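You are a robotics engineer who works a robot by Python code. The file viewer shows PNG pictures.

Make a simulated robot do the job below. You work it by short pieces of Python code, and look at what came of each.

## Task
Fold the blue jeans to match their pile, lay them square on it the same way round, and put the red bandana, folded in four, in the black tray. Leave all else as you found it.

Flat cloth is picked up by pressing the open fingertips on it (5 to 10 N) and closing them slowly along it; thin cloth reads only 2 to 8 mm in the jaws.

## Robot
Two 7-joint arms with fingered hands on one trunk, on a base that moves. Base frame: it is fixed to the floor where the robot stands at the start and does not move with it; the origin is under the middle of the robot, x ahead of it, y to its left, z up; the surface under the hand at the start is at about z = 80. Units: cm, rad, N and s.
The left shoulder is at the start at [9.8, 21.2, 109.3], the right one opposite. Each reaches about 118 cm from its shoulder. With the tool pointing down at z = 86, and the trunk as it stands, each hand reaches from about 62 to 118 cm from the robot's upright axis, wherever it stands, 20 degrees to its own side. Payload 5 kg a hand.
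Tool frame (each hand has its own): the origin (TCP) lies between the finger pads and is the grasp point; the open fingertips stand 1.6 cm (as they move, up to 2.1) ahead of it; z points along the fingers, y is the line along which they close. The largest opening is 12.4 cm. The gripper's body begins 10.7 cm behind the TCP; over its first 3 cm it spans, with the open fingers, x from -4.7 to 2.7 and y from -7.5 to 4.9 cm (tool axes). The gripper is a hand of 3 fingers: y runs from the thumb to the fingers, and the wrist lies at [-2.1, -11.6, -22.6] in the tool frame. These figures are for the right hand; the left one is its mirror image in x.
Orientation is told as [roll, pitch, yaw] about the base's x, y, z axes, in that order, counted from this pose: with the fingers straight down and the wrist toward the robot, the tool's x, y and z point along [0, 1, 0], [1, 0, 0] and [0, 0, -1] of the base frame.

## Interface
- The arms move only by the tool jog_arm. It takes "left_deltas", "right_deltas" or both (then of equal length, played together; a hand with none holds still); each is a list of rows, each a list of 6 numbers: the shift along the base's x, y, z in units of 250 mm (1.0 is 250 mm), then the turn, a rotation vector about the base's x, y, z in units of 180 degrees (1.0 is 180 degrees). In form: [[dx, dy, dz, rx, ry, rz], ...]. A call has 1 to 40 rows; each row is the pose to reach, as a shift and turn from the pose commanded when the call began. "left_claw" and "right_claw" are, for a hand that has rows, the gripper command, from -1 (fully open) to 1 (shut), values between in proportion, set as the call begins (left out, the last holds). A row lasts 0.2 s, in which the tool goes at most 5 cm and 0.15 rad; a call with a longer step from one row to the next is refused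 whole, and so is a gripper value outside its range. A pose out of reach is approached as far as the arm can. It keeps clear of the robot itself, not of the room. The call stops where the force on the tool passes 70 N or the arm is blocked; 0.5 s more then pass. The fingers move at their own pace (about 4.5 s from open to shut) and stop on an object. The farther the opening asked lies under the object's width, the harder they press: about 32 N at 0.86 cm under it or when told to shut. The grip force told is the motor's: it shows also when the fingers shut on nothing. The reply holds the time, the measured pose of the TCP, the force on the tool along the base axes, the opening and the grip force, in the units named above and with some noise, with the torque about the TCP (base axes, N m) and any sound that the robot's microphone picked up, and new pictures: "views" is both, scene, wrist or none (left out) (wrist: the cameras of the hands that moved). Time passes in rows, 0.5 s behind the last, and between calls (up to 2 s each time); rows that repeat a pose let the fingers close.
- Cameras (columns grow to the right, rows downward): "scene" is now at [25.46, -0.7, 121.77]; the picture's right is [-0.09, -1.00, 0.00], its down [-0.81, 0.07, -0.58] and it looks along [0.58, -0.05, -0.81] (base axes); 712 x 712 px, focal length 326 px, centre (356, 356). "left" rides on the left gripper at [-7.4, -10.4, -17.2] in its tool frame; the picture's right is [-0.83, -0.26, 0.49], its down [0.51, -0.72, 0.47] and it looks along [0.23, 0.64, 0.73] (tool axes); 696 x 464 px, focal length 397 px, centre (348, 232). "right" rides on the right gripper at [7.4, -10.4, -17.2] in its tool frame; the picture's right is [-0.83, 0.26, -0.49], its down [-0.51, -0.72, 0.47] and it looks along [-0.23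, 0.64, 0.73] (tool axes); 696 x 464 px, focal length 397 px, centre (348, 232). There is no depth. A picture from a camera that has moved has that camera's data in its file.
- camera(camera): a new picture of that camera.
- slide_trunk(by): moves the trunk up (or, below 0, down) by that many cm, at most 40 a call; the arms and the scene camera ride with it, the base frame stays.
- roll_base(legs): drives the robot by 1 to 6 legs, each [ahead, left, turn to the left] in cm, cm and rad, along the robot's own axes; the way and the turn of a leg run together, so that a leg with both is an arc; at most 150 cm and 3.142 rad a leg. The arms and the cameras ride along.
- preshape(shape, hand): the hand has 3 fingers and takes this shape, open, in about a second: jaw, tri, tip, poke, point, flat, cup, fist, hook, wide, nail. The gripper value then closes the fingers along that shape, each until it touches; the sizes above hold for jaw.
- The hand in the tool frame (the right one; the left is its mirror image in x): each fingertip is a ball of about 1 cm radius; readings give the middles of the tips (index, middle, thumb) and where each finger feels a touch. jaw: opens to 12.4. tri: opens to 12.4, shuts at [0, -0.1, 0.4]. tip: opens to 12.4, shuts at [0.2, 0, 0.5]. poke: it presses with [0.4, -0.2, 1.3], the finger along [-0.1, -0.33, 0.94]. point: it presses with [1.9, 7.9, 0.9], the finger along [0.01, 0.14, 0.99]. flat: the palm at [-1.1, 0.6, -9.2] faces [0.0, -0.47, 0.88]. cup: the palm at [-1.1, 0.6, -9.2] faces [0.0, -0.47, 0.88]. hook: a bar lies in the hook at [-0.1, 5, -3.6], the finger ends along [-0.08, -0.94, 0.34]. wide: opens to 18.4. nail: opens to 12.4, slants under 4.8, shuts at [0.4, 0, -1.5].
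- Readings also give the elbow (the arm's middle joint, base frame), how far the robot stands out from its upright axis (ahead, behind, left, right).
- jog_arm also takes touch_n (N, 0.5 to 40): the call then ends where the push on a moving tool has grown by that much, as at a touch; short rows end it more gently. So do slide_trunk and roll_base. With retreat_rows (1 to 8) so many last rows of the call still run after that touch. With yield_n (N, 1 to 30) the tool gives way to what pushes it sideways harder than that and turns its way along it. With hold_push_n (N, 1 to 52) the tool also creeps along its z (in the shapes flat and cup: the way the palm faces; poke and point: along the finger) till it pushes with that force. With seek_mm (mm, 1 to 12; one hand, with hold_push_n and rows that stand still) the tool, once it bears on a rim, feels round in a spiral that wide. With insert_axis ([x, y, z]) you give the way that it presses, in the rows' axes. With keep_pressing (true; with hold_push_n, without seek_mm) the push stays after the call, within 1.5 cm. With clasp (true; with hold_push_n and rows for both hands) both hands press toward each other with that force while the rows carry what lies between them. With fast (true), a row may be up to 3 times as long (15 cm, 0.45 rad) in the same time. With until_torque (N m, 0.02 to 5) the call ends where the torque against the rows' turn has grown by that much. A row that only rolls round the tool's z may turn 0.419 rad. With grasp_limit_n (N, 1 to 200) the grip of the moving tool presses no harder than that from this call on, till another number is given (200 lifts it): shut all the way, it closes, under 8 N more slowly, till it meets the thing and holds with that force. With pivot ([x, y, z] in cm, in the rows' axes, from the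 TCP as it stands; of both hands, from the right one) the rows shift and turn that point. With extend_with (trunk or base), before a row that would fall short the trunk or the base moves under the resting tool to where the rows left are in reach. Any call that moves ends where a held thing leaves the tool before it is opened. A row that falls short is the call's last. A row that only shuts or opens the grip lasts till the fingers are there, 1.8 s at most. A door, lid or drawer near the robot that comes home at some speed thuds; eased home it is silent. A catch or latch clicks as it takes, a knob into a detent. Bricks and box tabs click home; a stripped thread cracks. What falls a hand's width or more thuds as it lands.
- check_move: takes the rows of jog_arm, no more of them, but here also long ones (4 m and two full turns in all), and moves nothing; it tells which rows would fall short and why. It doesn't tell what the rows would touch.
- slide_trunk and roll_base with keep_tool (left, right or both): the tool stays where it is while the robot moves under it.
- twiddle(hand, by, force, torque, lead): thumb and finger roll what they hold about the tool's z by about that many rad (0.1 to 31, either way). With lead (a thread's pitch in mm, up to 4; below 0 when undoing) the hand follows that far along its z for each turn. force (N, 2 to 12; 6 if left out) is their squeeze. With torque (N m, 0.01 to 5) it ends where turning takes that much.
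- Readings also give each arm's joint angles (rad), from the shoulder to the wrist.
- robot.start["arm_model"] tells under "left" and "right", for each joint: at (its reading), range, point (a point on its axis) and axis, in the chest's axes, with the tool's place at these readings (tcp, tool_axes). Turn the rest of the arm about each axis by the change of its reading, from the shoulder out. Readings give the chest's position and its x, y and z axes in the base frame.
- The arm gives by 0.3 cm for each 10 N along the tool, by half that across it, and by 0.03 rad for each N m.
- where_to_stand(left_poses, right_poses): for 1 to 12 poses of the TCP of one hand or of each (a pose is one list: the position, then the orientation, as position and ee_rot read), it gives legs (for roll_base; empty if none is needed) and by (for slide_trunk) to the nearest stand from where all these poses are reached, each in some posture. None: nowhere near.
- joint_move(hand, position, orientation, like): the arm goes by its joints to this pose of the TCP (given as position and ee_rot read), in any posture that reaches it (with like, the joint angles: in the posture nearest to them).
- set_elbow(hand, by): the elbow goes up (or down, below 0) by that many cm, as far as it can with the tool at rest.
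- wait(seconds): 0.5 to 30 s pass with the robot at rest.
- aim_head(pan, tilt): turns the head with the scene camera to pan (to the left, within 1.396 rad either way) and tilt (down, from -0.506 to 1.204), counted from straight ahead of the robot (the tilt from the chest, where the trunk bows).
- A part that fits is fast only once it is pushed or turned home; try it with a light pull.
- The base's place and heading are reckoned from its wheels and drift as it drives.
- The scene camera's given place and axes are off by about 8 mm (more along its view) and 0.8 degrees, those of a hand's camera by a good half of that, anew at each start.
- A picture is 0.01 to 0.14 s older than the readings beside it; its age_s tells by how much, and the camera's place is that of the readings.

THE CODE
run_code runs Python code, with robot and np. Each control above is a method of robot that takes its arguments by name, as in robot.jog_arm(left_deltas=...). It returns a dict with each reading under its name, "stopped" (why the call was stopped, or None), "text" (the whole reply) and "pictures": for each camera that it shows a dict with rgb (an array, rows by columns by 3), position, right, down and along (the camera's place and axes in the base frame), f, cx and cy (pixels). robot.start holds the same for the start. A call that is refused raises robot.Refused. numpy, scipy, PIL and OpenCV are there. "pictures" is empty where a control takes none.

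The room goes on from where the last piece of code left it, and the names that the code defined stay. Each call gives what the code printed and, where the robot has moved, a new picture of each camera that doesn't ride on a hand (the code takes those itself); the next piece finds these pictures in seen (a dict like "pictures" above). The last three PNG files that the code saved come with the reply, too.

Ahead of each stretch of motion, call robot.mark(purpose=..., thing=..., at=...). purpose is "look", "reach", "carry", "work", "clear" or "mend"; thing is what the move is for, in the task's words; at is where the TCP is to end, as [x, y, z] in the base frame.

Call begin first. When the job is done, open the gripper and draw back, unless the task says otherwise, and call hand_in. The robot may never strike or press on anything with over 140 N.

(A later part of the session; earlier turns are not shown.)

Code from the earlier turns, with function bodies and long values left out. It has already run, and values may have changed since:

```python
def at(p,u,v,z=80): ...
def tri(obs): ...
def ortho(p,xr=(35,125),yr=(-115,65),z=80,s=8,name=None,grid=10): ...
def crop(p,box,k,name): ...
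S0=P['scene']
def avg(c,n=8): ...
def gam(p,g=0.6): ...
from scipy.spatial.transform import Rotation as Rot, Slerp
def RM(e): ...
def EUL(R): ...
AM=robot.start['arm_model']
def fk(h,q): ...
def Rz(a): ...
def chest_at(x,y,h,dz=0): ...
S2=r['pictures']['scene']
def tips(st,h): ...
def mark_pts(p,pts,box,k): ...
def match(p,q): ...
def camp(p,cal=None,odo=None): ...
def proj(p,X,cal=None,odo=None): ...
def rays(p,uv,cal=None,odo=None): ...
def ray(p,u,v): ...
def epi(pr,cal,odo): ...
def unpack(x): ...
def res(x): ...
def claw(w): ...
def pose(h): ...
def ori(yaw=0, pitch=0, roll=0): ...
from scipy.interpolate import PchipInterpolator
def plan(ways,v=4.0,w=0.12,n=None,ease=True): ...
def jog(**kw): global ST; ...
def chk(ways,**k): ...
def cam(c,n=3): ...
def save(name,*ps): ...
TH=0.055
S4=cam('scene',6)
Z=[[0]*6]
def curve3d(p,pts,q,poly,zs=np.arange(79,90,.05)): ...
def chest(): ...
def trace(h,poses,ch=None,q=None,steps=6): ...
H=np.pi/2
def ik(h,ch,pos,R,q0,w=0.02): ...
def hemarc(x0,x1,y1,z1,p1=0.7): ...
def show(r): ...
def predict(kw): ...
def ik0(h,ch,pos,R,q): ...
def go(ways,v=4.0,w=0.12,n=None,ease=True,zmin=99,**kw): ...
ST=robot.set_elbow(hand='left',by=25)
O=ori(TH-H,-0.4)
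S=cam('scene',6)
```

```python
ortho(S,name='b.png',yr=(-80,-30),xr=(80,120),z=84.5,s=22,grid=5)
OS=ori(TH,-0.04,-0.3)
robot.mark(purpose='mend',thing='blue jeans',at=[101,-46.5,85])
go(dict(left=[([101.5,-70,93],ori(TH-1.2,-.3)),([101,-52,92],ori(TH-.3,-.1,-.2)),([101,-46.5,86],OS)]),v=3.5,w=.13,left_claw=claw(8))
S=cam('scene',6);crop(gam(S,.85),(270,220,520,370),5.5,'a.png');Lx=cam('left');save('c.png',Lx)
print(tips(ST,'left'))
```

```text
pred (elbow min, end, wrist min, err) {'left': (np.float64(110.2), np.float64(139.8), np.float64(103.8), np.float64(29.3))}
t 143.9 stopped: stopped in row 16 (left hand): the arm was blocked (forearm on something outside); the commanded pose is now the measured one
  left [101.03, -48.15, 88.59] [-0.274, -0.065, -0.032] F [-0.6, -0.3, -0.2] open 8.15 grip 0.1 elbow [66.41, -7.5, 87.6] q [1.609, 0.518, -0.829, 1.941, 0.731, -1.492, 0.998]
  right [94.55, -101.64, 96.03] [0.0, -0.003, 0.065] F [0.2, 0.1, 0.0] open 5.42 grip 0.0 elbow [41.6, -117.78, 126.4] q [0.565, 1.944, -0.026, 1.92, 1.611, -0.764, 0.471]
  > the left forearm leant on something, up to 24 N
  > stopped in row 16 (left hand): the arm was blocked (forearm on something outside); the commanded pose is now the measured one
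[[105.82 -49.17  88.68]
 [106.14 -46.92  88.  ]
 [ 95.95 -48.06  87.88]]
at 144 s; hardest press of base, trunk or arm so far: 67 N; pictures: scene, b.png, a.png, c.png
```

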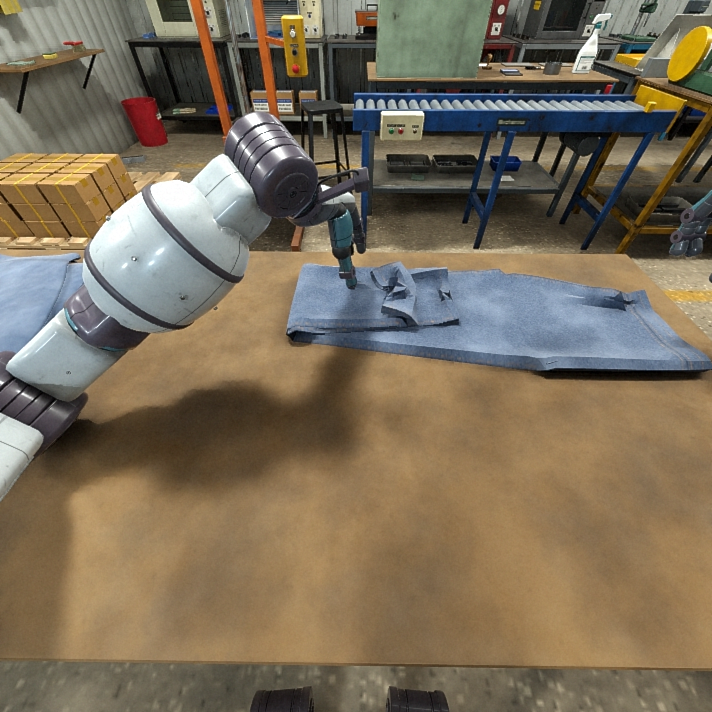

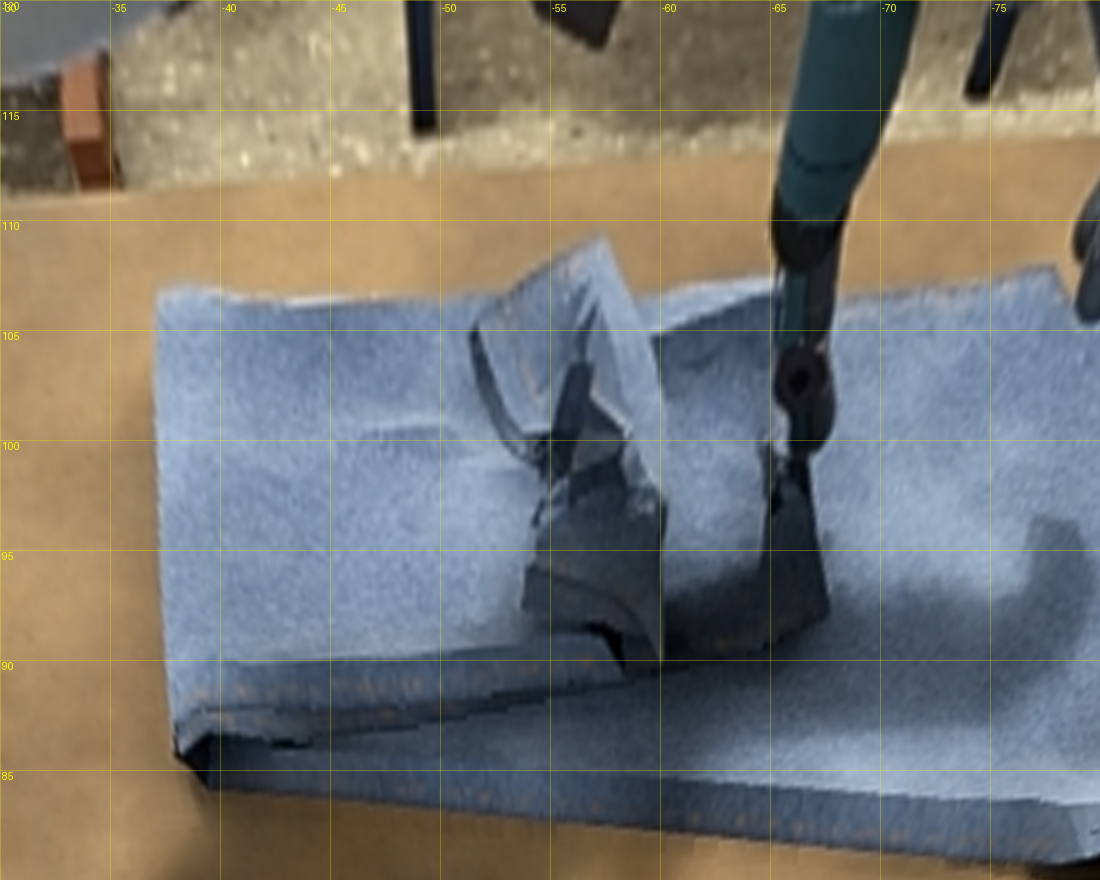

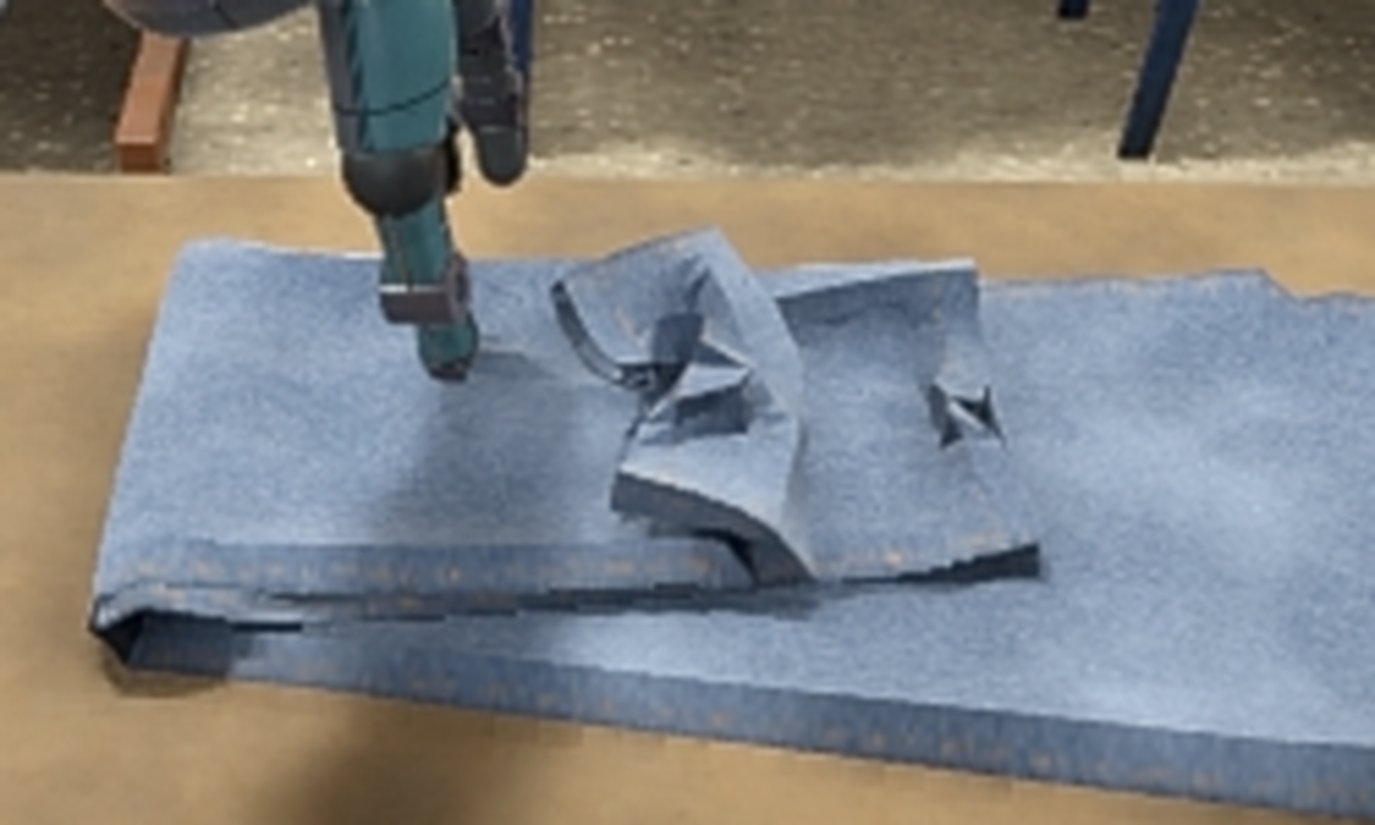

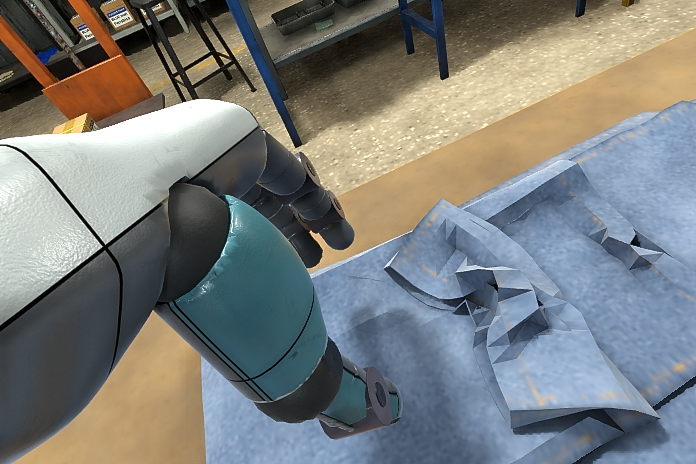

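```python
qhit=np.array(ST['left_joint angles'])
robot.mark(purpose='mend',thing='blue jeans',at=[101,-48,88.6])
ST=robot.set_elbow(hand='left',by=32);show(ST)
rr=robot.check_move(left_deltas=[[0,0,.1,0,0,0]]);print({k:v for k,v in rr.items() if k!='pictures'})
def ikm(h,ch,pos,R,q,m=0.45,g=0.5,its=4):
    rg=np.array(AM[h]['range']); pc=ch[1].T@(np.array(pos)-ch[0]); Rc=ch[1].T@R; q=np.array(q,float)
    def err(q):
        p,Rq,_=fk(h,q); return np.r_[p-pc,30*Rot.from_matrix(Rq@Rc.T).as_rotvec()]
    for it in range(its):
        e=err(q); J=np.array([(err(q+1e-4*np.eye(7)[i])-e)/1e-4 for i in range(7)]).T
        n=np.linalg.svd(J)[2][-1]
        push=np.maximum(0,m-(q-rg[:,0]))-np.maximum(0,m-(rg[:,1]-q))
        q=np.clip(q-J.T@np.linalg.solve(J@J.T+0.5*np.eye(6),e)+g*n*(n@push)*(it<its-1),rg[:,0]+.02,rg[:,1]-.02)
    return q,np.linalg.norm(err(q))
def sim(h,q,ways,ch,N,f):
    pp,Rq,_=fk(h,q);Wp=[ch[1]@pp+ch[0]]+[np.array(p,float) for p,R in ways];WR=[ch[1]@Rq]+[R for p,R in ways]
    T=np.r_[0,np.cumsum([max(np.linalg.norm(Wp[i+1]-Wp[i])/3.5,Rot.from_matrix(WR[i+1]@WR[i].T).magnitude()/.13) for i in range(len(ways))])]
    for t in np.linspace(0,T[-1],N+1)[1:]:
        q,e=f(h,ch,PchipInterpolator(T,np.array(Wp))(t),Slerp(T,Rot.from_matrix(WR))(t).as_matrix(),q)
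    return q,round(e,1),round((ch[1]@fk(h,q)[2][3]+ch[0])[2],1)
ch=chest()
cases=[([2.192,0.307,-1.709,1.396,2.402,-0.607,-0.977],[([101.5,-70,93],ori(TH-1.2,-.3)),([101,-52,92],ori(TH-.3,-.1,-.2)),([101.03,-48.15,88.59],RM([-0.274,-0.065,-0.032]))],16,87.6),
([2.199,0.637,-1.787,1.511,2.824,-0.693,-1.457],[([101.2,-62,86],ori(TH-H,-.45))],10,106.4),
([1.962,0.34,-1.185,1.447,1.588,-1.37,-0.545],[([101.3,-53.4,86.3],ori(TH-H,-.55))],12,88.6),
([1.894,0.953,-1.03,1.292,1.934,-1.609,-1.244],hemarc(99.4,101.3,-65.5,84),26,[2.155,-0.031,-1.491,1.093,1.475,-1.674,-0.463])]
for q,w,N,tr in cases:
    print('true',tr)
    for m,g in((0,0),(.45,.5),(.7,.3),(1.0,.2)): print('  ',m,g,*sim('left',np.array(q),w,ch,N,lambda *a:ikm(*a,m=m,g=g)))
```

```text
t 146.8 stopped: None
  left [101.04, -48.04, 88.51] [-0.273, -0.063, -0.033] F [-0.8, -0.5, -0.1] open 8.15 grip 0.1 elbow [67.41, -1.99, 119.7] q [2.494, 0.661, -1.95, 1.939, 1.031, -0.86, 1.536]
  right [94.59, -101.54, 96.06] [-0.002, -0.003, 0.065] F [0.1, 0.1, 0.1] open 5.42 grip 0.1 elbow [41.6, -117.78, 126.4] q [0.565, 1.944, -0.026, 1.92, 1.611, -0.764, 0.471]
  > the left forearm leant on something, up to 12 N
{'stopped': None, 'text': 'every row is in reach\nleft fingertips at the last pose, as now bent (base frame): [[105.9, -49.2, 91.1], [106.1, -46.9, 90.4], [96.0, -48.0, 90.3]]', 'every row is in reach': '', 'left fingertips at the last pose, as now bent (base frame)': [[105.9, -49.2, 91.1], [106.1, -46.9, 90.4], [96.0, -48.0, 90.3]]}
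true 87.6
   0 0 [ 2.95  0.06 -2.55  2.03  2.84  0.2   0.35] 27.0 139.8
   0.45 0.5 [ 2.95  0.03 -2.55  2.03  2.77  0.17  0.55] 29.0 139.8
   0.7 0.3 [ 2.27  0.7  -1.66  1.94  0.98 -1.03  1.41] 0.0 111.6
   1.0 0.2 [ 2.03  0.69 -1.38  1.94  0.92 -1.18  1.29] 0.0 103.6
true 106.4
   0 0 [ 2.29  0.47 -1.88  1.49  2.78 -0.59 -1.32] 0.0 112.3
   0.45 0.5 [ 2.09  0.5  -1.59  1.49  2.37 -0.69 -1.05] 0.0 104.7
   0.7 0.3 [ 1.96  0.49 -1.39  1.49  2.15 -0.79 -0.93] 0.0 99.6
   1.0 0.2 [ 1.82  0.45 -1.17  1.49  1.95 -0.92 -0.84] 0.0 94.1
true 88.6
   0 0 [ 1.61  0.5  -0.85  1.51  1.93 -1.09 -0.94] 0.0 87.3
   0.45 0.5 [ 1.61  0.5  -0.85  1.51  1.93 -1.09 -0.94] 0.0 87.3
   0.7 0.3 [ 1.62  0.51 -0.87  1.51  1.94 -1.08 -0.95] 0.0 87.6
   1.0 0.2 [ 1.68  0.55 -0.97  1.51  2.02 -1.02 -0.98] 0.0 90.0
true [2.155, -0.031, -1.491, 1.093, 1.475, -1.674, -0.463]
   0 0 [ 2.16 -0.03 -1.51  1.09  1.49 -1.66 -0.46] 0.0 108.0
   0.45 0.5 [ 2.28 -0.04 -1.7   1.09  1.68 -1.54 -0.46] 0.0 112.8
   0.7 0.3 [ 2.34 -0.05 -1.81  1.09  1.79 -1.47 -0.47] 0.0 115.4
   1.0 0.2 [ 2.28 -0.04 -1.71  1.09  1.69 -1.54 -0.46] 0.0 112.8
at 147 s; hardest press of base, trunk or arm so far: 67 N; pictures: scene
```

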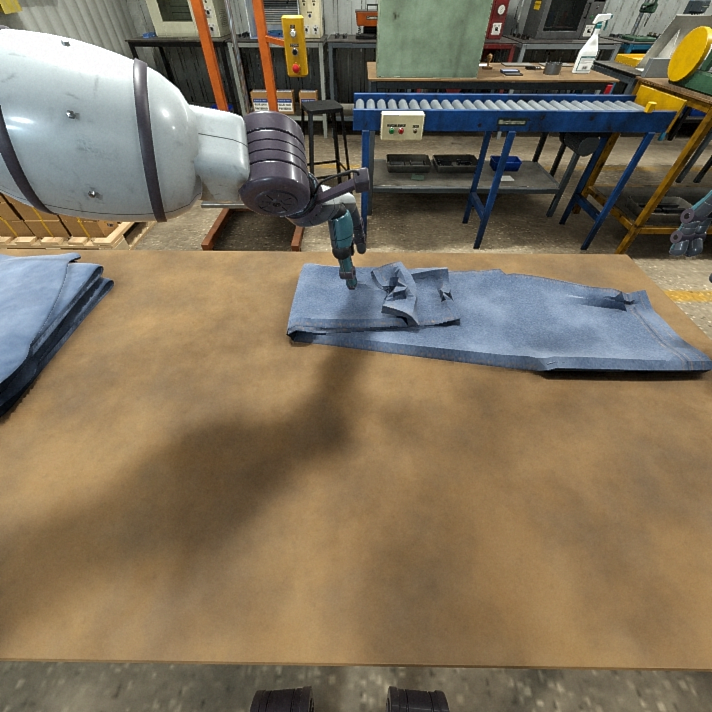

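```python
def predict(kw,st=None,ch=None,verbose=False):
    out={};ch=ch or chest();st=st or ST
    for h in('left','right'):
        if h+'_deltas' not in kw: continue
        q=np.array(st[h+'_joint angles']);p0,Q0=pose(h);zs=[];es=[];zw=[];mg=[];rg=np.array(AM[h]['range'])
        for d in np.array(kw[h+'_deltas']):
            q,e=ikm(h,ch,p0+d[:3]*25,Rot.from_rotvec(d[3:]*np.pi).as_matrix()@Q0,q,m=.35,g=.4);P_=fk(h,q)[2]
            zs.append((ch[1]@P_[3]+ch[0])[2]);zw.append((ch[1]@P_[5]+ch[0])[2]);es.append(e);mg.append(np.minimum(q-rg[:,0],rg[:,1]-q).min())
        out[h]=dict(elmin=round(float(min(zs)),1),elend=round(float(zs[-1]),1),wrist=round(float(min(zw)),1),err=round(float(max(es)),1),margin=round(float(min(mg)),2),q=q.round(2).tolist())
    return out
def go(ways,v=4.0,w=0.12,n=None,ease=True,zmin=101,dry=False,**kw):
    pl=plan(ways,v,w,n,ease); pr=predict(pl); print('pred',pr)
    t=robot.check_move(**pl)['text']
    if dry: print(t); return
    if not t.startswith('every row'): raise RuntimeError(t)
    if min(x['elmin'] for x in pr.values())<zmin or max(x['err'] for x in pr.values())>0.7: raise RuntimeError('elbow low or path unsure')
    return jog(**pl,**kw)
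for n,a,b in[('near top',(511,411),(381.4,305.6)),('near low',(513,430),(380.9,312.5)),('far',(385,268),(370.1,271.1)),('fold near',(660,420),(417.2,325.1)),('fold far',(443,199),(400.1,261.2)),('mid',(457,308),(381.5,288.5)),('hem1 far',(582,160),(446.5,267))]:
    print(n,*tri([(Lx,*a),(S,*b)]))
```

```text
near top [ 94.65 -53.98  84.17] [array([-1.7,  1.2]), array([ 0.6, -0.1])]
near low [ 94.12 -53.88  82.93] [array([-0.2,  0.1]), array([ 0.1, -0. ])]
far [106.88 -51.34  83.23] [array([-0.3,  0.2]), array([ 0.1, -0. ])]
fold near [ 92.22 -60.71  82.02] [array([-1.4,  1.2]), array([ 0.5, -0.2])]
fold far [110.51 -57.77  83.7 ] [array([-0.9,  1.2]), array([ 0.5, -0.3])]
mid [101.71 -54.21  82.87] [array([-4.5,  3.6]), array([ 1.8, -0.5])]
hem1 far [107.45 -67.23  84.87] [array([-1.4,  3.2]), array([ 0.8, -0.9])]
at 147 s; hardest press of base, trunk or arm so far: 67 N; pictures: none, as the robot has not moved
```

```python
OS=ori(TH,-0.01,-0.17)
robot.mark(purpose='mend',thing='blue jeans',at=[101.8,-68,84.2])
go(dict(left=[([101,-47.5,83.6],OS),([101.1,-50,82.75],OS),([101.2,-56.5,82.75],OS),([101.3,-58.8,83.8],OS),([101.4,-61.2,84.7],OS),([101.6,-64,84.6],OS),([101.8,-67.5,84.3],OS)]),v=1.3)
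S=cam('scene',6);crop(gam(S,.85),(270,220,520,370),5.5,'a.png');Lx=cam('left');save('c.png',Lx)
```

```text
pred {'left': {'elmin': 118.4, 'elend': 118.8, 'wrist': 104.5, 'err': 0.0, 'margin': 0.48, 'q': [2.42, 0.21, -1.91, 1.69, 1.05, -1.09, 1.74]}}
t 152.0 stopped: None
  left [101.81, -67.57, 84.36] [-0.169, -0.011, 0.056] F [-0.2, 0.0, -0.2] open 8.18 grip 0.0 elbow [77.0, -21.8, 118.7] q [2.424, 0.206, -1.904, 1.693, 1.056, -1.098, 1.744]
  right [94.58, -101.57, 96.07] [-0.002, -0.003, 0.065] F [0.0, -0.3, 0.3] open 5.42 grip 0.0 elbow [41.47, -117.8, 126.31] q [0.569, 1.944, -0.026, 1.92, 1.613, -0.766, 0.469]
at 152 s; hardest press of base, trunk or arm so far: 67 N; pictures: scene, a.png, c.png
```

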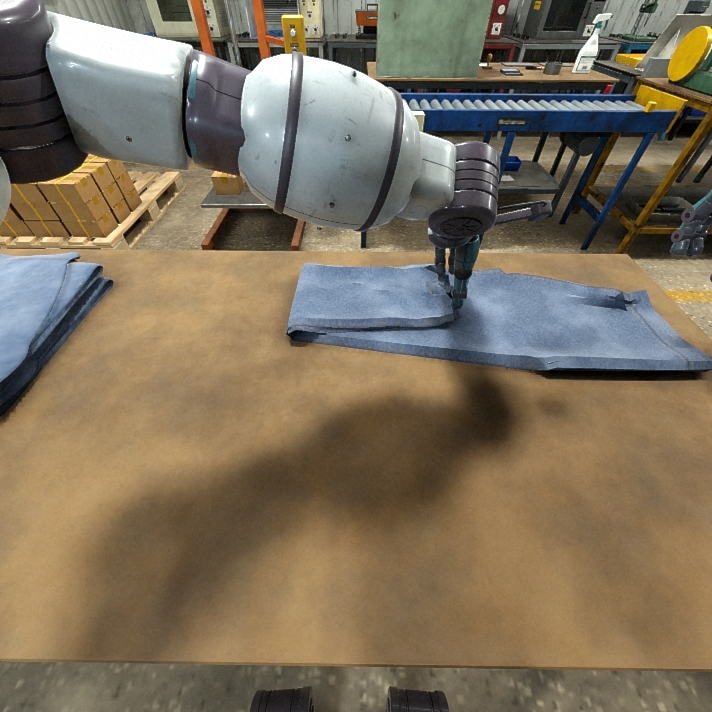

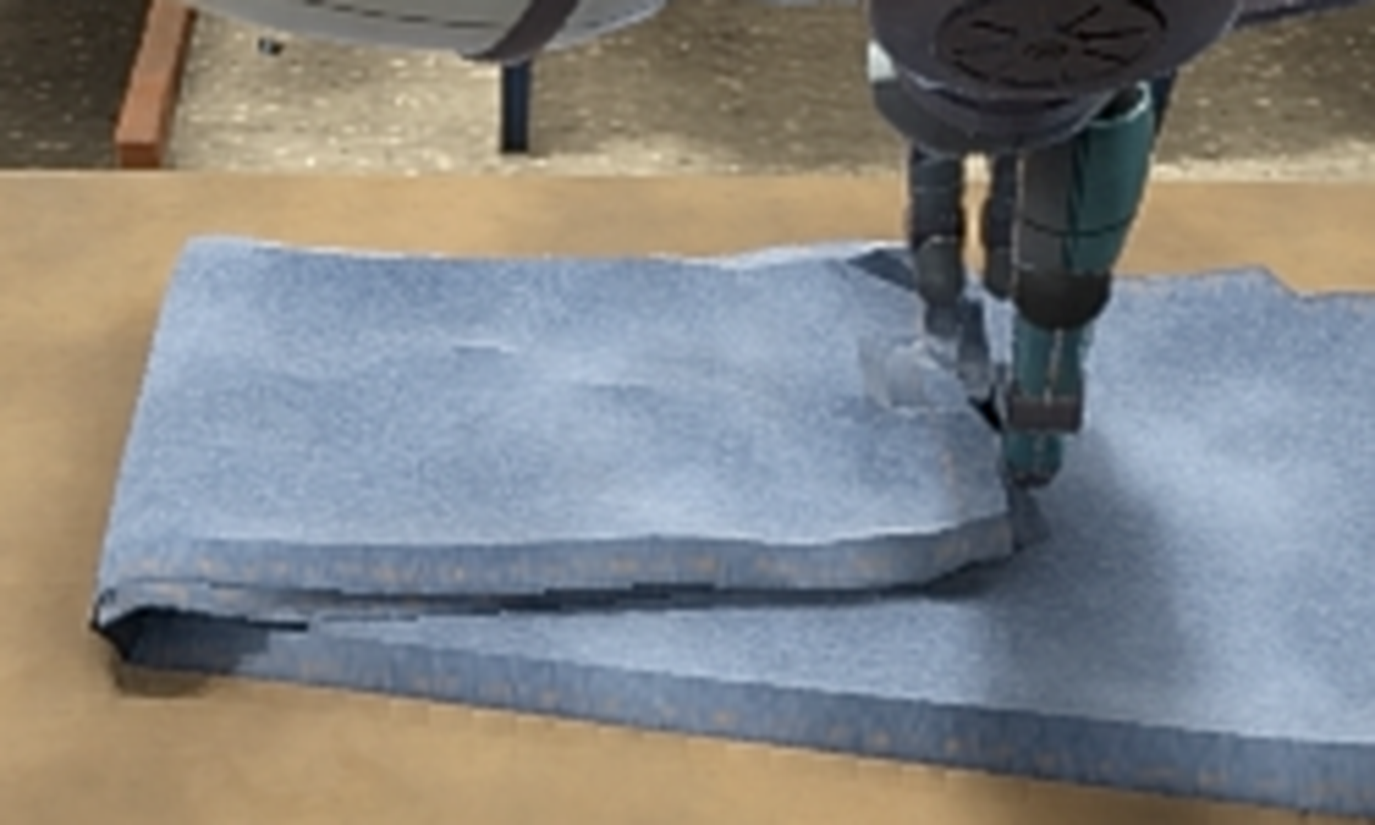

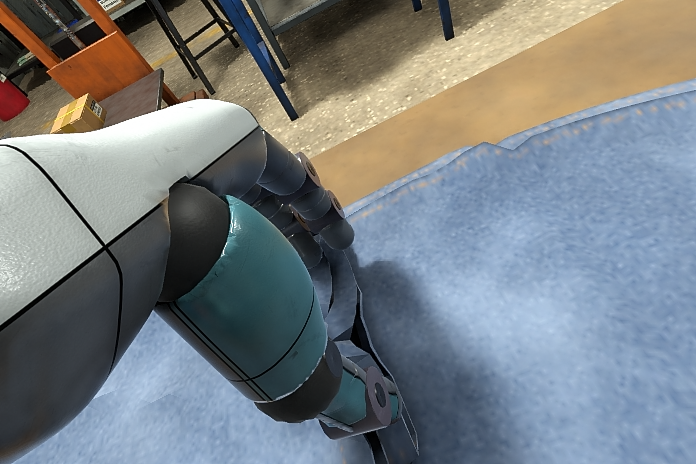

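```python
print('far-left corner',at(S0,38,192,79.8),'rack foot',at(S2,597,397,0),at(S2,424,306,0),'tray',at(S0,143,306,79.8),at(S0,130,286,85.3),at(S0,167,203,85.3),at(S0,28,207,85.3))
print('right end',at(S2,514,361,79.8),at(S4,579,228,79.8),at(S,626,255,79.8))
def simseq(h,q,ch,ways,pr=True):
    q=np.array(q,float);rg=np.array(AM[h]['range'])
    for p,R in ways:
        pp,Rq,_=fk(h,q);p0=ch[1]@pp+ch[0];Q0=Rot.from_matrix(ch[1]@Rq);Q1=Rot.from_matrix(R);p=np.array(p,float)
        N=int(max(np.linalg.norm(p-p0)/3.5,(Q1*Q0.inv()).magnitude()/.1))+1;sl=Slerp([0,1],Rot.concatenate([Q0,Q1]));em=0;zm=999;mg=9
        for t in np.linspace(0,1,N+1)[1:]:
            q,e=ikm(h,ch,p0+(p-p0)*t,sl(t).as_matrix(),q,m=.35,g=.4);el=ch[1]@fk(h,q)[2][3]+ch[0];em=max(em,e);zm=min(zm,el[2]);mg=min(mg,np.minimum(q-rg[:,0],rg[:,1]-q).min())
        if pr: print(h[0],p.round(0),'err %.1f elmin %.0f marg %.2f'%(em,zm,mg),'el',el.round(0),q.round(2))
    return q
ch=chest();chP=chest_at(22.5,-68,0.067)
q=simseq('left',ST['left_joint angles'],ch,[([101,-66,92],ori(TH)),([99.5,-36,94],ori(TH-H))])
q=simseq('left',q,chP,[([100,-51,82],ori(TH-H)),([99,-55,110],ori(TH-H)),([99,-51,88],ori(TH-H))])
Rseq=[([96.5,-97,81.6],ori(TH+H)),([97,-107,81.6],ori(TH+H)),([97,-120,85],ori(TH+H,-.7)),([97,-114,82.5],ori(TH+H,-.7)),([97,-88,116],ori(TH+H,-.1)),([97,-75,118],ori(TH+H,.2)),([97,-50,90],ori(TH+H,.8))]
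print('plain');q=simseq('right',ST['right_joint angles'],ch,[([96,-82,92],ori(TH+H))]);simseq('right',q,chP,Rseq)
for q0 in([2.2,.7,-1.7,1.4,-0.7,1.2,1.9],[1.6,1.6,-1.5,1.4,-0.5,1.2,1.6]):
    q,e=ik(('right'),chP,[96,-97,92],ori(TH+H),np.array(q0));print('like',q,e);simseq('right',q,chP,Rseq)
```

```text
far-left corner [112.21  71.18  79.8 ] rack foot [  39.47 -222.05    0.  ] [ 146.45 -214.31    0.  ] tray [69.23 33.26 79.8 ] [68.33 32.31 85.3 ] [94.08 32.65 85.3 ] [94.77 61.02 85.3 ]
right end [  49.72 -116.98   79.8 ] [ 124.02 -113.58   79.8 ] [ 123.39 -113.15   79.8 ]
l [101. -66.  92.] err 0.0 elmin 121 marg 0.41 el [ 76. -24. 125.] [ 2.55  0.17 -1.88  1.67  1.24 -1.25  1.58]
l [100. -36.  94.] err 0.0 elmin 114 marg 0.41 el [ 65.   2. 114.] [ 2.32  0.77 -1.6   1.55  2.15 -1.19 -0.89]
l [100. -51.  82.] err 0.0 elmin 109 marg 0.68 el [ 66. -13. 109.] [ 2.18  0.76 -1.65  1.54  2.09 -1.06 -0.97]
l [ 99. -55. 110.] err 0.0 elmin 110 marg 0.47 el [ 67. -17. 121.] [ 2.5   0.67 -1.54  1.46  2.23 -1.34 -0.76]
l [ 99. -51.  88.] err 0.0 elmin 111 marg 0.50 el [ 65. -13. 111.] [ 2.26  0.78 -1.63  1.58  2.11 -1.12 -0.91]
plain
r [ 96. -82.  92.] err 0.0 elmin 123 marg 0.33 el [  59. -112.  124.] [-0.28  2.12  0.76  1.64  2.54 -1.11 -1.34]
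r [ 96. -97.  82.] err 0.0 elmin 120 marg 0.33 el [  62. -126.  120.] [-0.46  2.13  0.76  1.62  2.52 -0.99 -1.44]
r [  97. -107.   82.] err 0.0 elmin 118 marg 0.34 el [  59. -128.  118.] [-0.47  2.04  0.77  1.48  2.52 -1.14 -1.58]
r [  97. -120.   85.] err 3.0 elmin 105 marg 0.02 el [  60. -128.  105.] [-1.13  2.02  1.53  0.8   2.84 -1.83 -1.87]
r [  97. -114.   82.] err 3.7 elmin 105 marg 0.02 el [  59. -129.  105.] [-1.13  1.99  1.53  0.99  2.84 -1.66 -1.87]
r [ 97. -88. 116.] err 0.0 elmin 107 marg 0.05 el [  64. -123.  122.] [-0.52  2.2   1.54  1.47  2.41 -1.46 -0.92]
r [ 97. -75. 118.] err 0.0 elmin 124 marg 0.08 el [  70. -112.  129.] [-0.42  2.49  1.48  1.44  2.26 -1.51 -0.71]
r [ 97. -50.  90.] err 34.5 elmin 114 marg 0.02 el [  77. -110.  114.] [-0.83  2.55  1.5   1.47  1.66 -1.68 -0.21]
like [ 2.38  1.14 -1.71  1.63 -0.91  1.3   2.  ] 1.0046289163619419e-05
r [ 96. -97.  82.] err 0.0 elmin 110 marg 0.63 el [  60. -128.  110.] [ 2.25  1.13 -1.76  1.62 -0.94  1.17  1.9 ]
r [  97. -107.   82.] err 0.0 elmin 110 marg 0.72 el [  57. -130.  110.] [ 2.24  1.19 -1.75  1.48 -0.9   1.29  1.73]
r [  97. -120.   85.] err 0.0 elmin 104 marg 0.18 el [  60. -128.  104.] [ 2.    1.12 -1.63  0.8  -0.2   1.82  1.27]
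r [  97. -114.   82.] err 0.0 elmin 104 marg 0.27 el [  58. -129.  104.] [ 1.97  1.15 -1.64  0.99 -0.19  1.66  1.27]
r [ 97. -88. 116.] err 0.0 elmin 106 marg 0.34 el [  64. -123.  122.] [ 2.63  0.94 -1.62  1.47 -0.73  1.46  2.21]
r [ 97. -75. 118.] err 0.0 elmin 124 marg 0.28 el [  71. -112.  128.] [ 2.69  0.66 -1.61  1.44 -0.92  1.53  2.45]
r [ 97. -50.  90.] err 0.0 elmin 122 marg 0.29 el [ 79. -81. 122.] [ 2.49 -0.02 -1.92  1.19 -1.23  1.5   2.71]
like [ 1.98  1.11 -1.16  1.63 -1.1   1.46  2.1 ] 0.0006978338907936707
r [ 96. -97.  82.] err 0.0 elmin 102 marg 0.59 el [  60. -128.  102.] [ 1.85  1.11 -1.21  1.62 -1.14  1.33  2.  ]
r [  97. -107.   82.] err 0.0 elmin 103 marg 0.58 el [  57. -130.  103.] [ 1.84  1.18 -1.19  1.48 -1.09  1.43  1.82]
r [  97. -120.   85.] err 0.0 elmin 100 marg 0.14 el [  59. -128.  100.] [ 1.73  1.1  -1.08  0.8  -0.46  1.87  1.4 ]
r [  97. -114.   82.] err 0.0 elmin 99 marg 0.23 el [  57. -129.   99.] [ 1.66  1.13 -1.1   0.99 -0.42  1.7   1.4 ]
r [ 97. -88. 116.] err 0.0 elmin 100 marg 0.37 el [  67. -122.  115.] [ 2.33  0.91 -1.16  1.47 -0.94  1.61  2.35]
r [ 97. -75. 118.] err 0.0 elmin 116 marg 0.32 el [  74. -111.  122.] [ 2.48  0.63 -1.29  1.44 -1.11  1.68  2.55]
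r [ 97. -50.  90.] err 0.0 elmin 116 marg 0.25 el [ 81. -82. 116.] [ 2.36  0.01 -1.72  1.19 -1.43  1.64  2.75]
at 152 s; hardest press of base, trunk or arm so far: 67 N; pictures: none, as the robot has not moved
```

```python
robot.mark(purpose='reach',thing='blue jeans',at=[99.5,-52,95])
go(dict(left=[([101.3,-67,91],ori(TH,0,-.05)),([98,-29,96],ori(TH-H))]),v=4.5,w=.14,left_claw=claw(8))
qt,e=ik('right',chest(),[95,-75,97],ori(TH+H),np.array([2.38,1.14,-1.71,1.63,-0.91,1.3,2.]));print(qt,e)
q0=np.array(ST['right_joint angles']);ch=chest()
for t in np.linspace(0,1,9):
    p,_,P_=fk('right',q0+(qt-q0)*t);print((ch[1]@p+ch[0]).round(0),(ch[1]@P_[3]+ch[0]).round(0),(ch[1]@P_[5]+ch[0]).round(0))
S=cam('scene',6);ortho(S,name='b.png',yr=(-120,-20),xr=(70,125),z=81.5,s=12,grid=5)
```

```text
pred {'left': {'elmin': 113.7, 'elend': 113.7, 'wrist': 107.8, 'err': 0.0, 'margin': 0.43, 'q': [2.33, 0.87, -1.57, 1.56, 2.17, -1.28, -0.95]}}
t 156.1 stopped: None
  left [97.97, -28.94, 96.0] [0.002, -0.002, -1.518] F [-0.3, 0.1, 0.0] open 8.18 grip 0.1 elbow [61.71, 5.19, 113.09] q [2.309, 0.876, -1.539, 1.559, 2.154, -1.288, -0.944]
  right [94.58, -101.55, 96.07] [-0.002, -0.003, 0.065] F [0.2, 0.0, 0.0] open 5.42 grip 0.1 elbow [41.47, -117.8, 126.31] q [0.569, 1.944, -0.026, 1.92, 1.613, -0.764, 0.471]
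[ 2.45  1.07 -1.69  1.71 -0.91  1.27  2.16] 3.870400935872755e-06
[  95. -102.   96.] [  42. -118.  126.] [  83. -104.  119.]
[ 100. -106.  100.] [  38. -120.  121.] [  81. -109.  117.]
[ 104. -106.  103.] [  38. -121.  116.] [  81. -112.  113.]
[ 105. -101.  106.] [  39. -121.  111.] [  83. -111.  111.]
[105. -92. 108.] [  43. -121.  107.] [  86. -109.  109.]
[102. -82. 107.] [  48. -119.  106.] [  89. -104.  109.]
[ 99. -74. 104.] [  53. -117.  107.] [ 93. -98. 111.]
[ 96. -72. 100.] [  58. -115.  110.] [ 96. -92. 114.]
[ 95. -75.  97.] [  62. -112.  115.] [ 98. -86. 120.]
at 156 s; hardest press of base, trunk or arm so far: 67 N; pictures: scene, b.png
```

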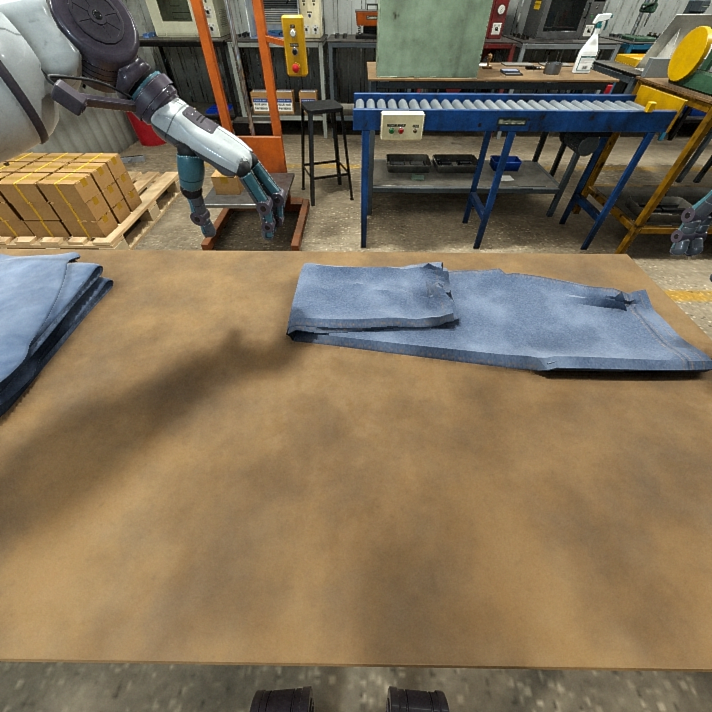

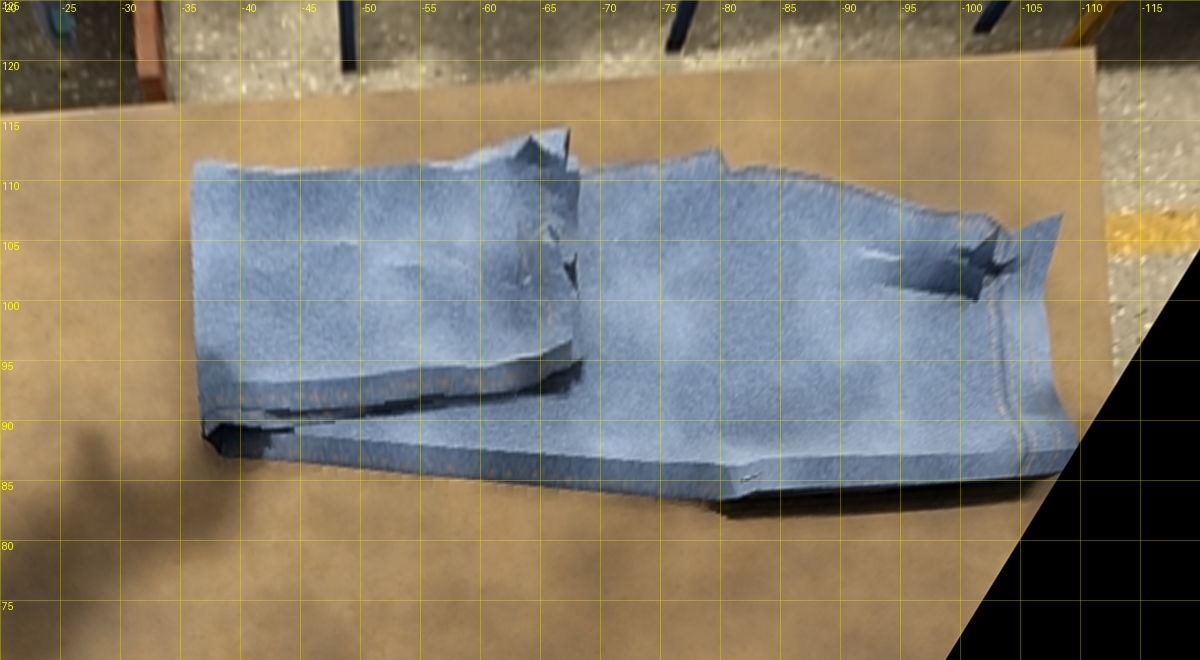

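```python
robot.mark(purpose='reach',thing='blue jeans',at=[96.5,-97,97])
ST=robot.joint_move(hand='right',position=[95,-75,97],orientation=EUL(ori(TH+H)).tolist(),like=qt.tolist());show(ST)
ST=robot.roll_base(legs=[[-1,-23,0]]);show(ST);print(ST['robot x, y, heading'])
S=cam('scene',6);ortho(S,name='b.png',yr=(-125,-25),xr=(70,125),z=80.3,s=12,grid=5)
```

```text
t 162.7 stopped: None
  left [97.97, -28.96, 95.99] [-0.001, 0.005, -1.517] F [-0.3, 0.0, -0.5] open 8.18 grip 0.1 elbow [61.7, 5.1, 113.41] q [2.316, 0.873, -1.55, 1.557, 2.155, -1.286, -0.941]
  right [95.02, -75.0, 96.99] [-0.002, -0.002, 1.627] F [0.3, -0.2, 0.0] open 5.42 grip 0.0 elbow [62.01, -112.1, 114.41] q [2.403, 1.073, -1.632, 1.707, -0.934, 1.29, 2.171]
t 165.8 stopped: None
  left [98.74, -52.3, 95.98] [-0.002, 0.002, -1.52] F [-0.6, -0.4, 0.0] open 8.18 grip 0.1 elbow [62.61, -17.89, 113.3] q [2.314, 0.874, -1.55, 1.557, 2.157, -1.286, -0.942]
  right [95.58, -98.27, 97.0] [-0.002, -0.002, 1.623] F [0.3, 0.1, 0.0] open 5.42 grip 0.1 elbow [62.41, -135.31, 114.41] q [2.403, 1.073, -1.632, 1.707, -0.934, 1.288, 2.171]
[23.29, -76.13, 0.068]
at 166 s; hardest press of base, trunk or arm so far: 67 N; pictures: scene, b.png
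```

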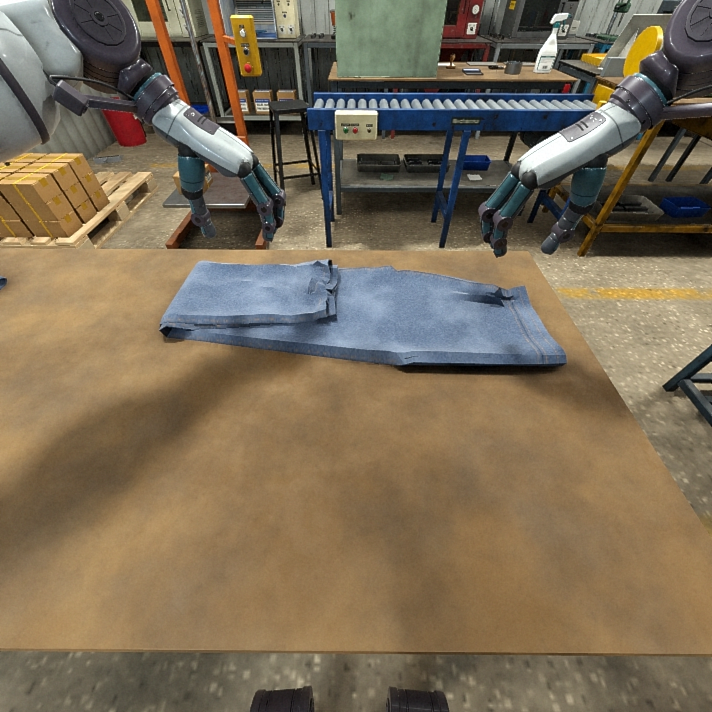

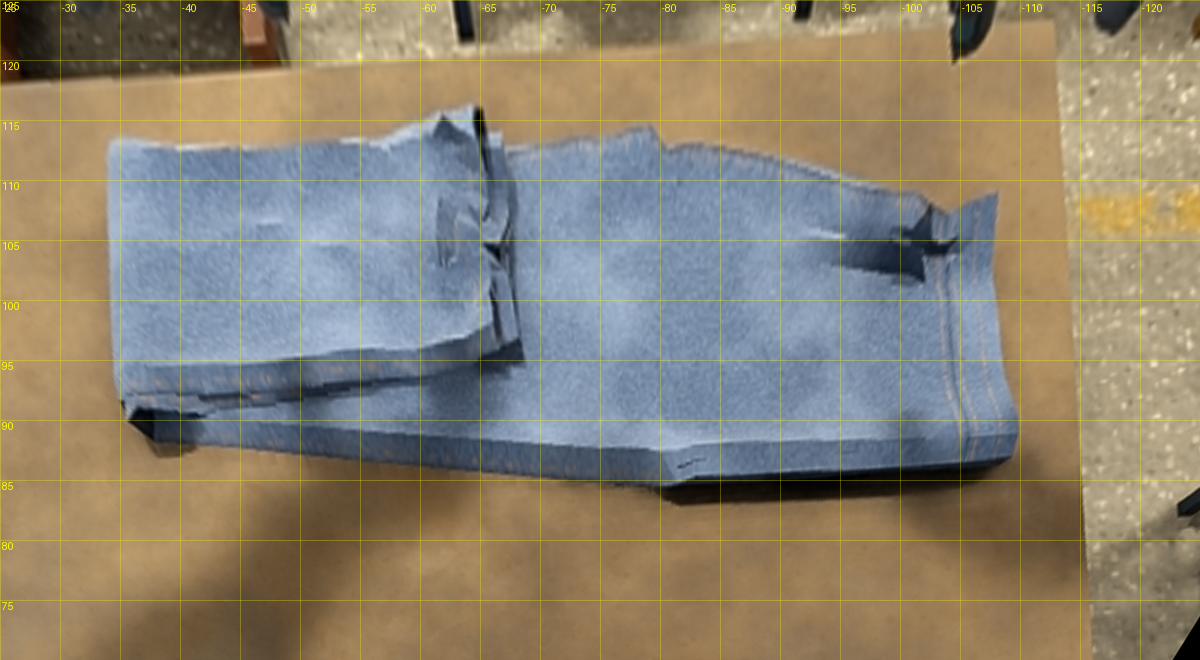

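```python
OR=ori(TH+H,0.01)
robot.mark(purpose='work',thing='blue jeans',at=[97.3,-108,81.5])
go(dict(right=[([96.7,-96.8,82.3],OR)]),v=3)
r=jog(right_deltas=Z*5,hold_push_n=15)
p0=pose('right')[0]
go(dict(right=[(p0+[0.6,-11.3,0],pose('right')[1])]),v=1.0,hold_push_n=15)
S=cam('scene',6);ortho(S,name='b.png',yr=(-125,-25),xr=(70,125),z=80.3,s=12,grid=5)
```

```text
pred {'right': {'elmin': 109.7, 'elend': 109.7, 'wrist': 104.9, 'err': 0.0, 'margin': 0.58, 'q': [2.23, 1.04, -1.71, 1.7, -1.02, 1.1, 2.08]}}
t 167.7 stopped: None
  left [98.73, -52.26, 95.98] [-0.002, 0.002, -1.52] F [-0.7, 0.0, -0.1] open 8.18 grip 0.0 elbow [62.59, -17.89, 113.38] q [2.313, 0.874, -1.55, 1.557, 2.157, -1.285, -0.942]
  right [96.69, -96.73, 82.28] [0.002, 0.011, 1.623] F [0.5, 0.5, 0.0] open 5.42 grip 0.1 elbow [64.1, -134.31, 109.7] q [2.225, 1.042, -1.703, 1.702, -1.021, 1.101, 2.079]
t 169.2 stopped: None
  left [98.59, -52.23, 96.03] [0.0, 0.002, -1.52] F [-0.8, -0.1, 0.1] open 8.18 grip 0.0 elbow [62.59, -17.89, 113.38] q [2.313, 0.874, -1.55, 1.557, 2.157, -1.285, -0.944]
  right [96.69, -96.72, 81.59] [-0.005, 0.009, 1.625] F [-0.6, -0.7, 16.6] open 5.37 grip 0.1 elbow [64.2, -134.29, 109.42] q [2.211, 1.042, -1.702, 1.698, -1.026, 1.089, 2.068]
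pred {'right': {'elmin': 109.1, 'elend': 109.1, 'wrist': 104.2, 'err': 0.0, 'margin': 0.76, 'q': [2.2, 1.15, -1.69, 1.59, -0.96, 1.21, 1.87]}}
t 172.7 stopped: None
  left [98.61, -52.17, 96.03] [0.0, 0.0, -1.52] F [-0.7, -0.2, 0.1] open 8.18 grip 0.0 elbow [62.59, -17.89, 113.38] q [2.313, 0.874, -1.55, 1.557, 2.157, -1.285, -0.942]
  right [97.3, -107.58, 81.59] [-0.005, 0.0, 1.628] F [-0.7, 7.1, 14.3] open 5.34 grip 0.1 elbow [59.9, -137.3, 108.6] q [2.171, 1.15, -1.651, 1.59, -0.967, 1.218, 1.874]
at 173 s; hardest press of base, trunk or arm so far: 67 N; pictures: scene, b.png
```

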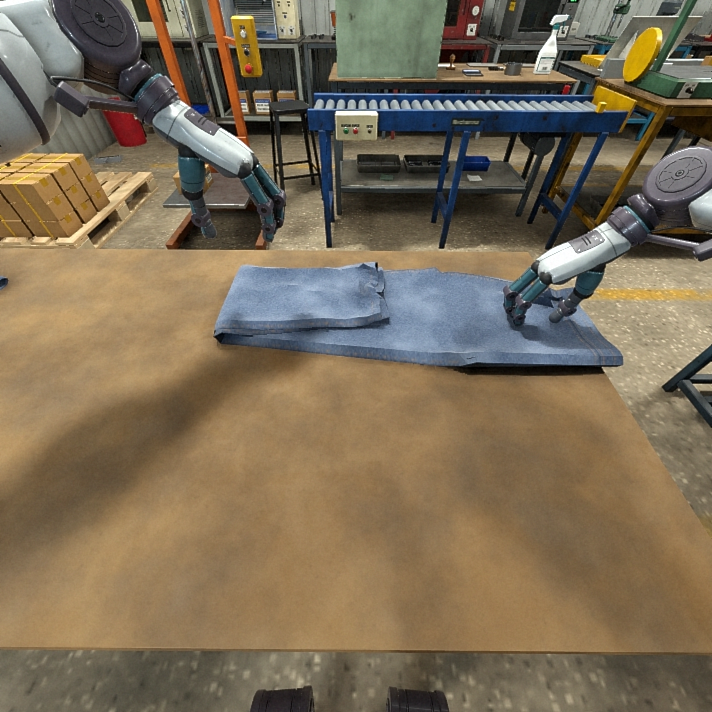

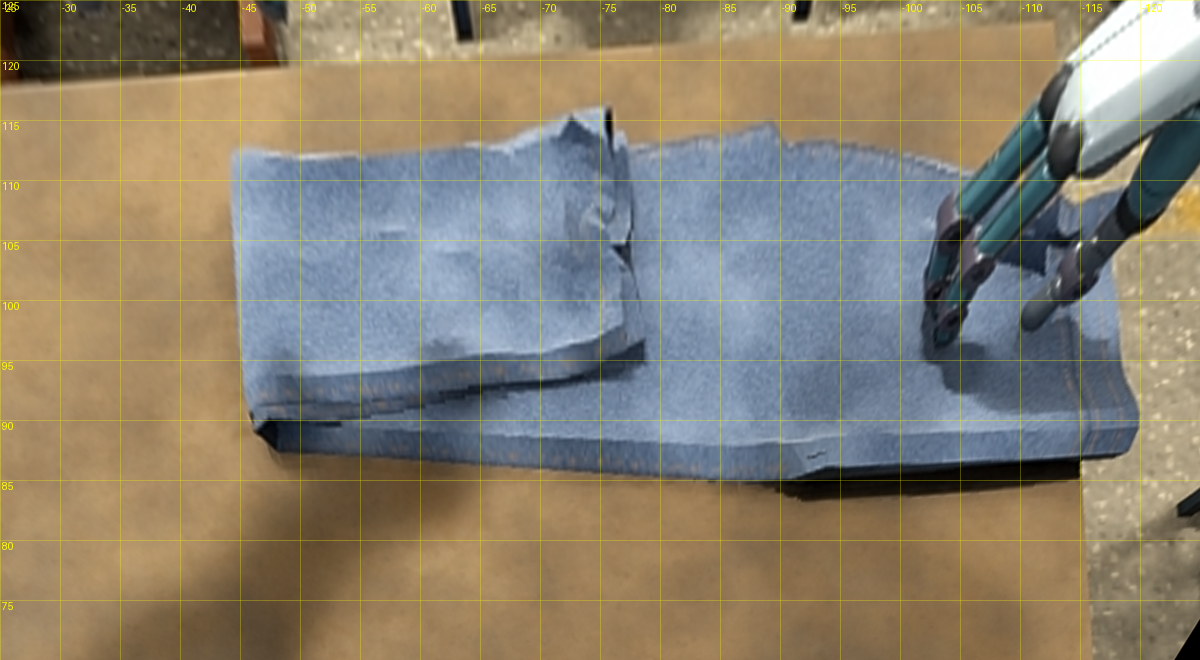

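```python
p0=pose('right')[0]
go(dict(right=[(p0+[0.1,-2.3,0],pose('right')[1])]),v=0.8,hold_push_n=15)
robot.mark(purpose='reach',thing='blue jeans',at=[97,-115,80.3])
OP=ori(TH+H,-0.8)
go(dict(right=[([97.3,-111,87],ori(TH+H,-0.1)),([97.2,-119,87.5],ori(TH+H,-0.6)),([97.2,-121,81],OP)]),v=2.5,w=.1,right_claw=claw(7))
S=cam('scene',6);crop(gam(S,.85),(480,220,712,400),6,'a.png');Rx=cam('right');save('c.png',Rx)
ortho(S,name='b.png',yr=(-135,-35),xr=(70,125),z=80.3,s=12,grid=5)
print(tips(ST,'right'))
```

```text
pred {'right': {'elmin': 108.6, 'elend': 108.6, 'wrist': 104.1, 'err': 0.0, 'margin': 0.76, 'q': [2.17, 1.17, -1.65, 1.56, -0.96, 1.25, 1.84]}}
t 174.1 stopped: None
  left [98.62, -52.17, 96.03] [0.0, 0.0, -1.52] F [-0.7, -0.1, 0.1] open 8.18 grip 0.0 elbow [62.59, -17.89, 113.38] q [2.313, 0.874, -1.55, 1.557, 2.157, -1.285, -0.944]
  right [97.46, -109.99, 81.58] [-0.005, -0.003, 1.627] F [-0.4, 6.4, 14.1] open 5.39 grip 0.6 elbow [59.18, -137.71, 108.4] q [2.162, 1.168, -1.641, 1.557, -0.956, 1.248, 1.833]
pred {'right': {'elmin': 101.4, 'elend': 101.4, 'wrist': 88.4, 'err': 0.0, 'margin': 0.32, 'q': [1.84, 1.13, -1.51, 0.96, -0.14, 1.69, 1.25]}}
t 177.2 stopped: None
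  left [98.74, -52.25, 95.97] [-0.002, 0.002, -1.52] F [-0.2, -0.1, -0.1] open 8.18 grip 0.1 elbow [62.6, -17.89, 113.22] q [2.316, 0.874, -1.548, 1.557, 2.157, -1.288, -0.941]
  right [97.16, -121.38, 80.15] [0.004, -0.786, 1.626] F [0.6, 0.5, -0.6] open 6.84 grip 0.1 elbow [59.19, -136.91, 100.91] q [1.829, 1.133, -1.496, 0.962, -0.164, 1.693, 1.248]
[[  96.17 -118.04   82.87]
 [  98.57 -117.83   82.92]
 [  97.27 -124.29   76.61]]
at 177 s; hardest press of base, trunk or arm so far: 67 N; pictures: scene, a.png, c.png, b.png
```

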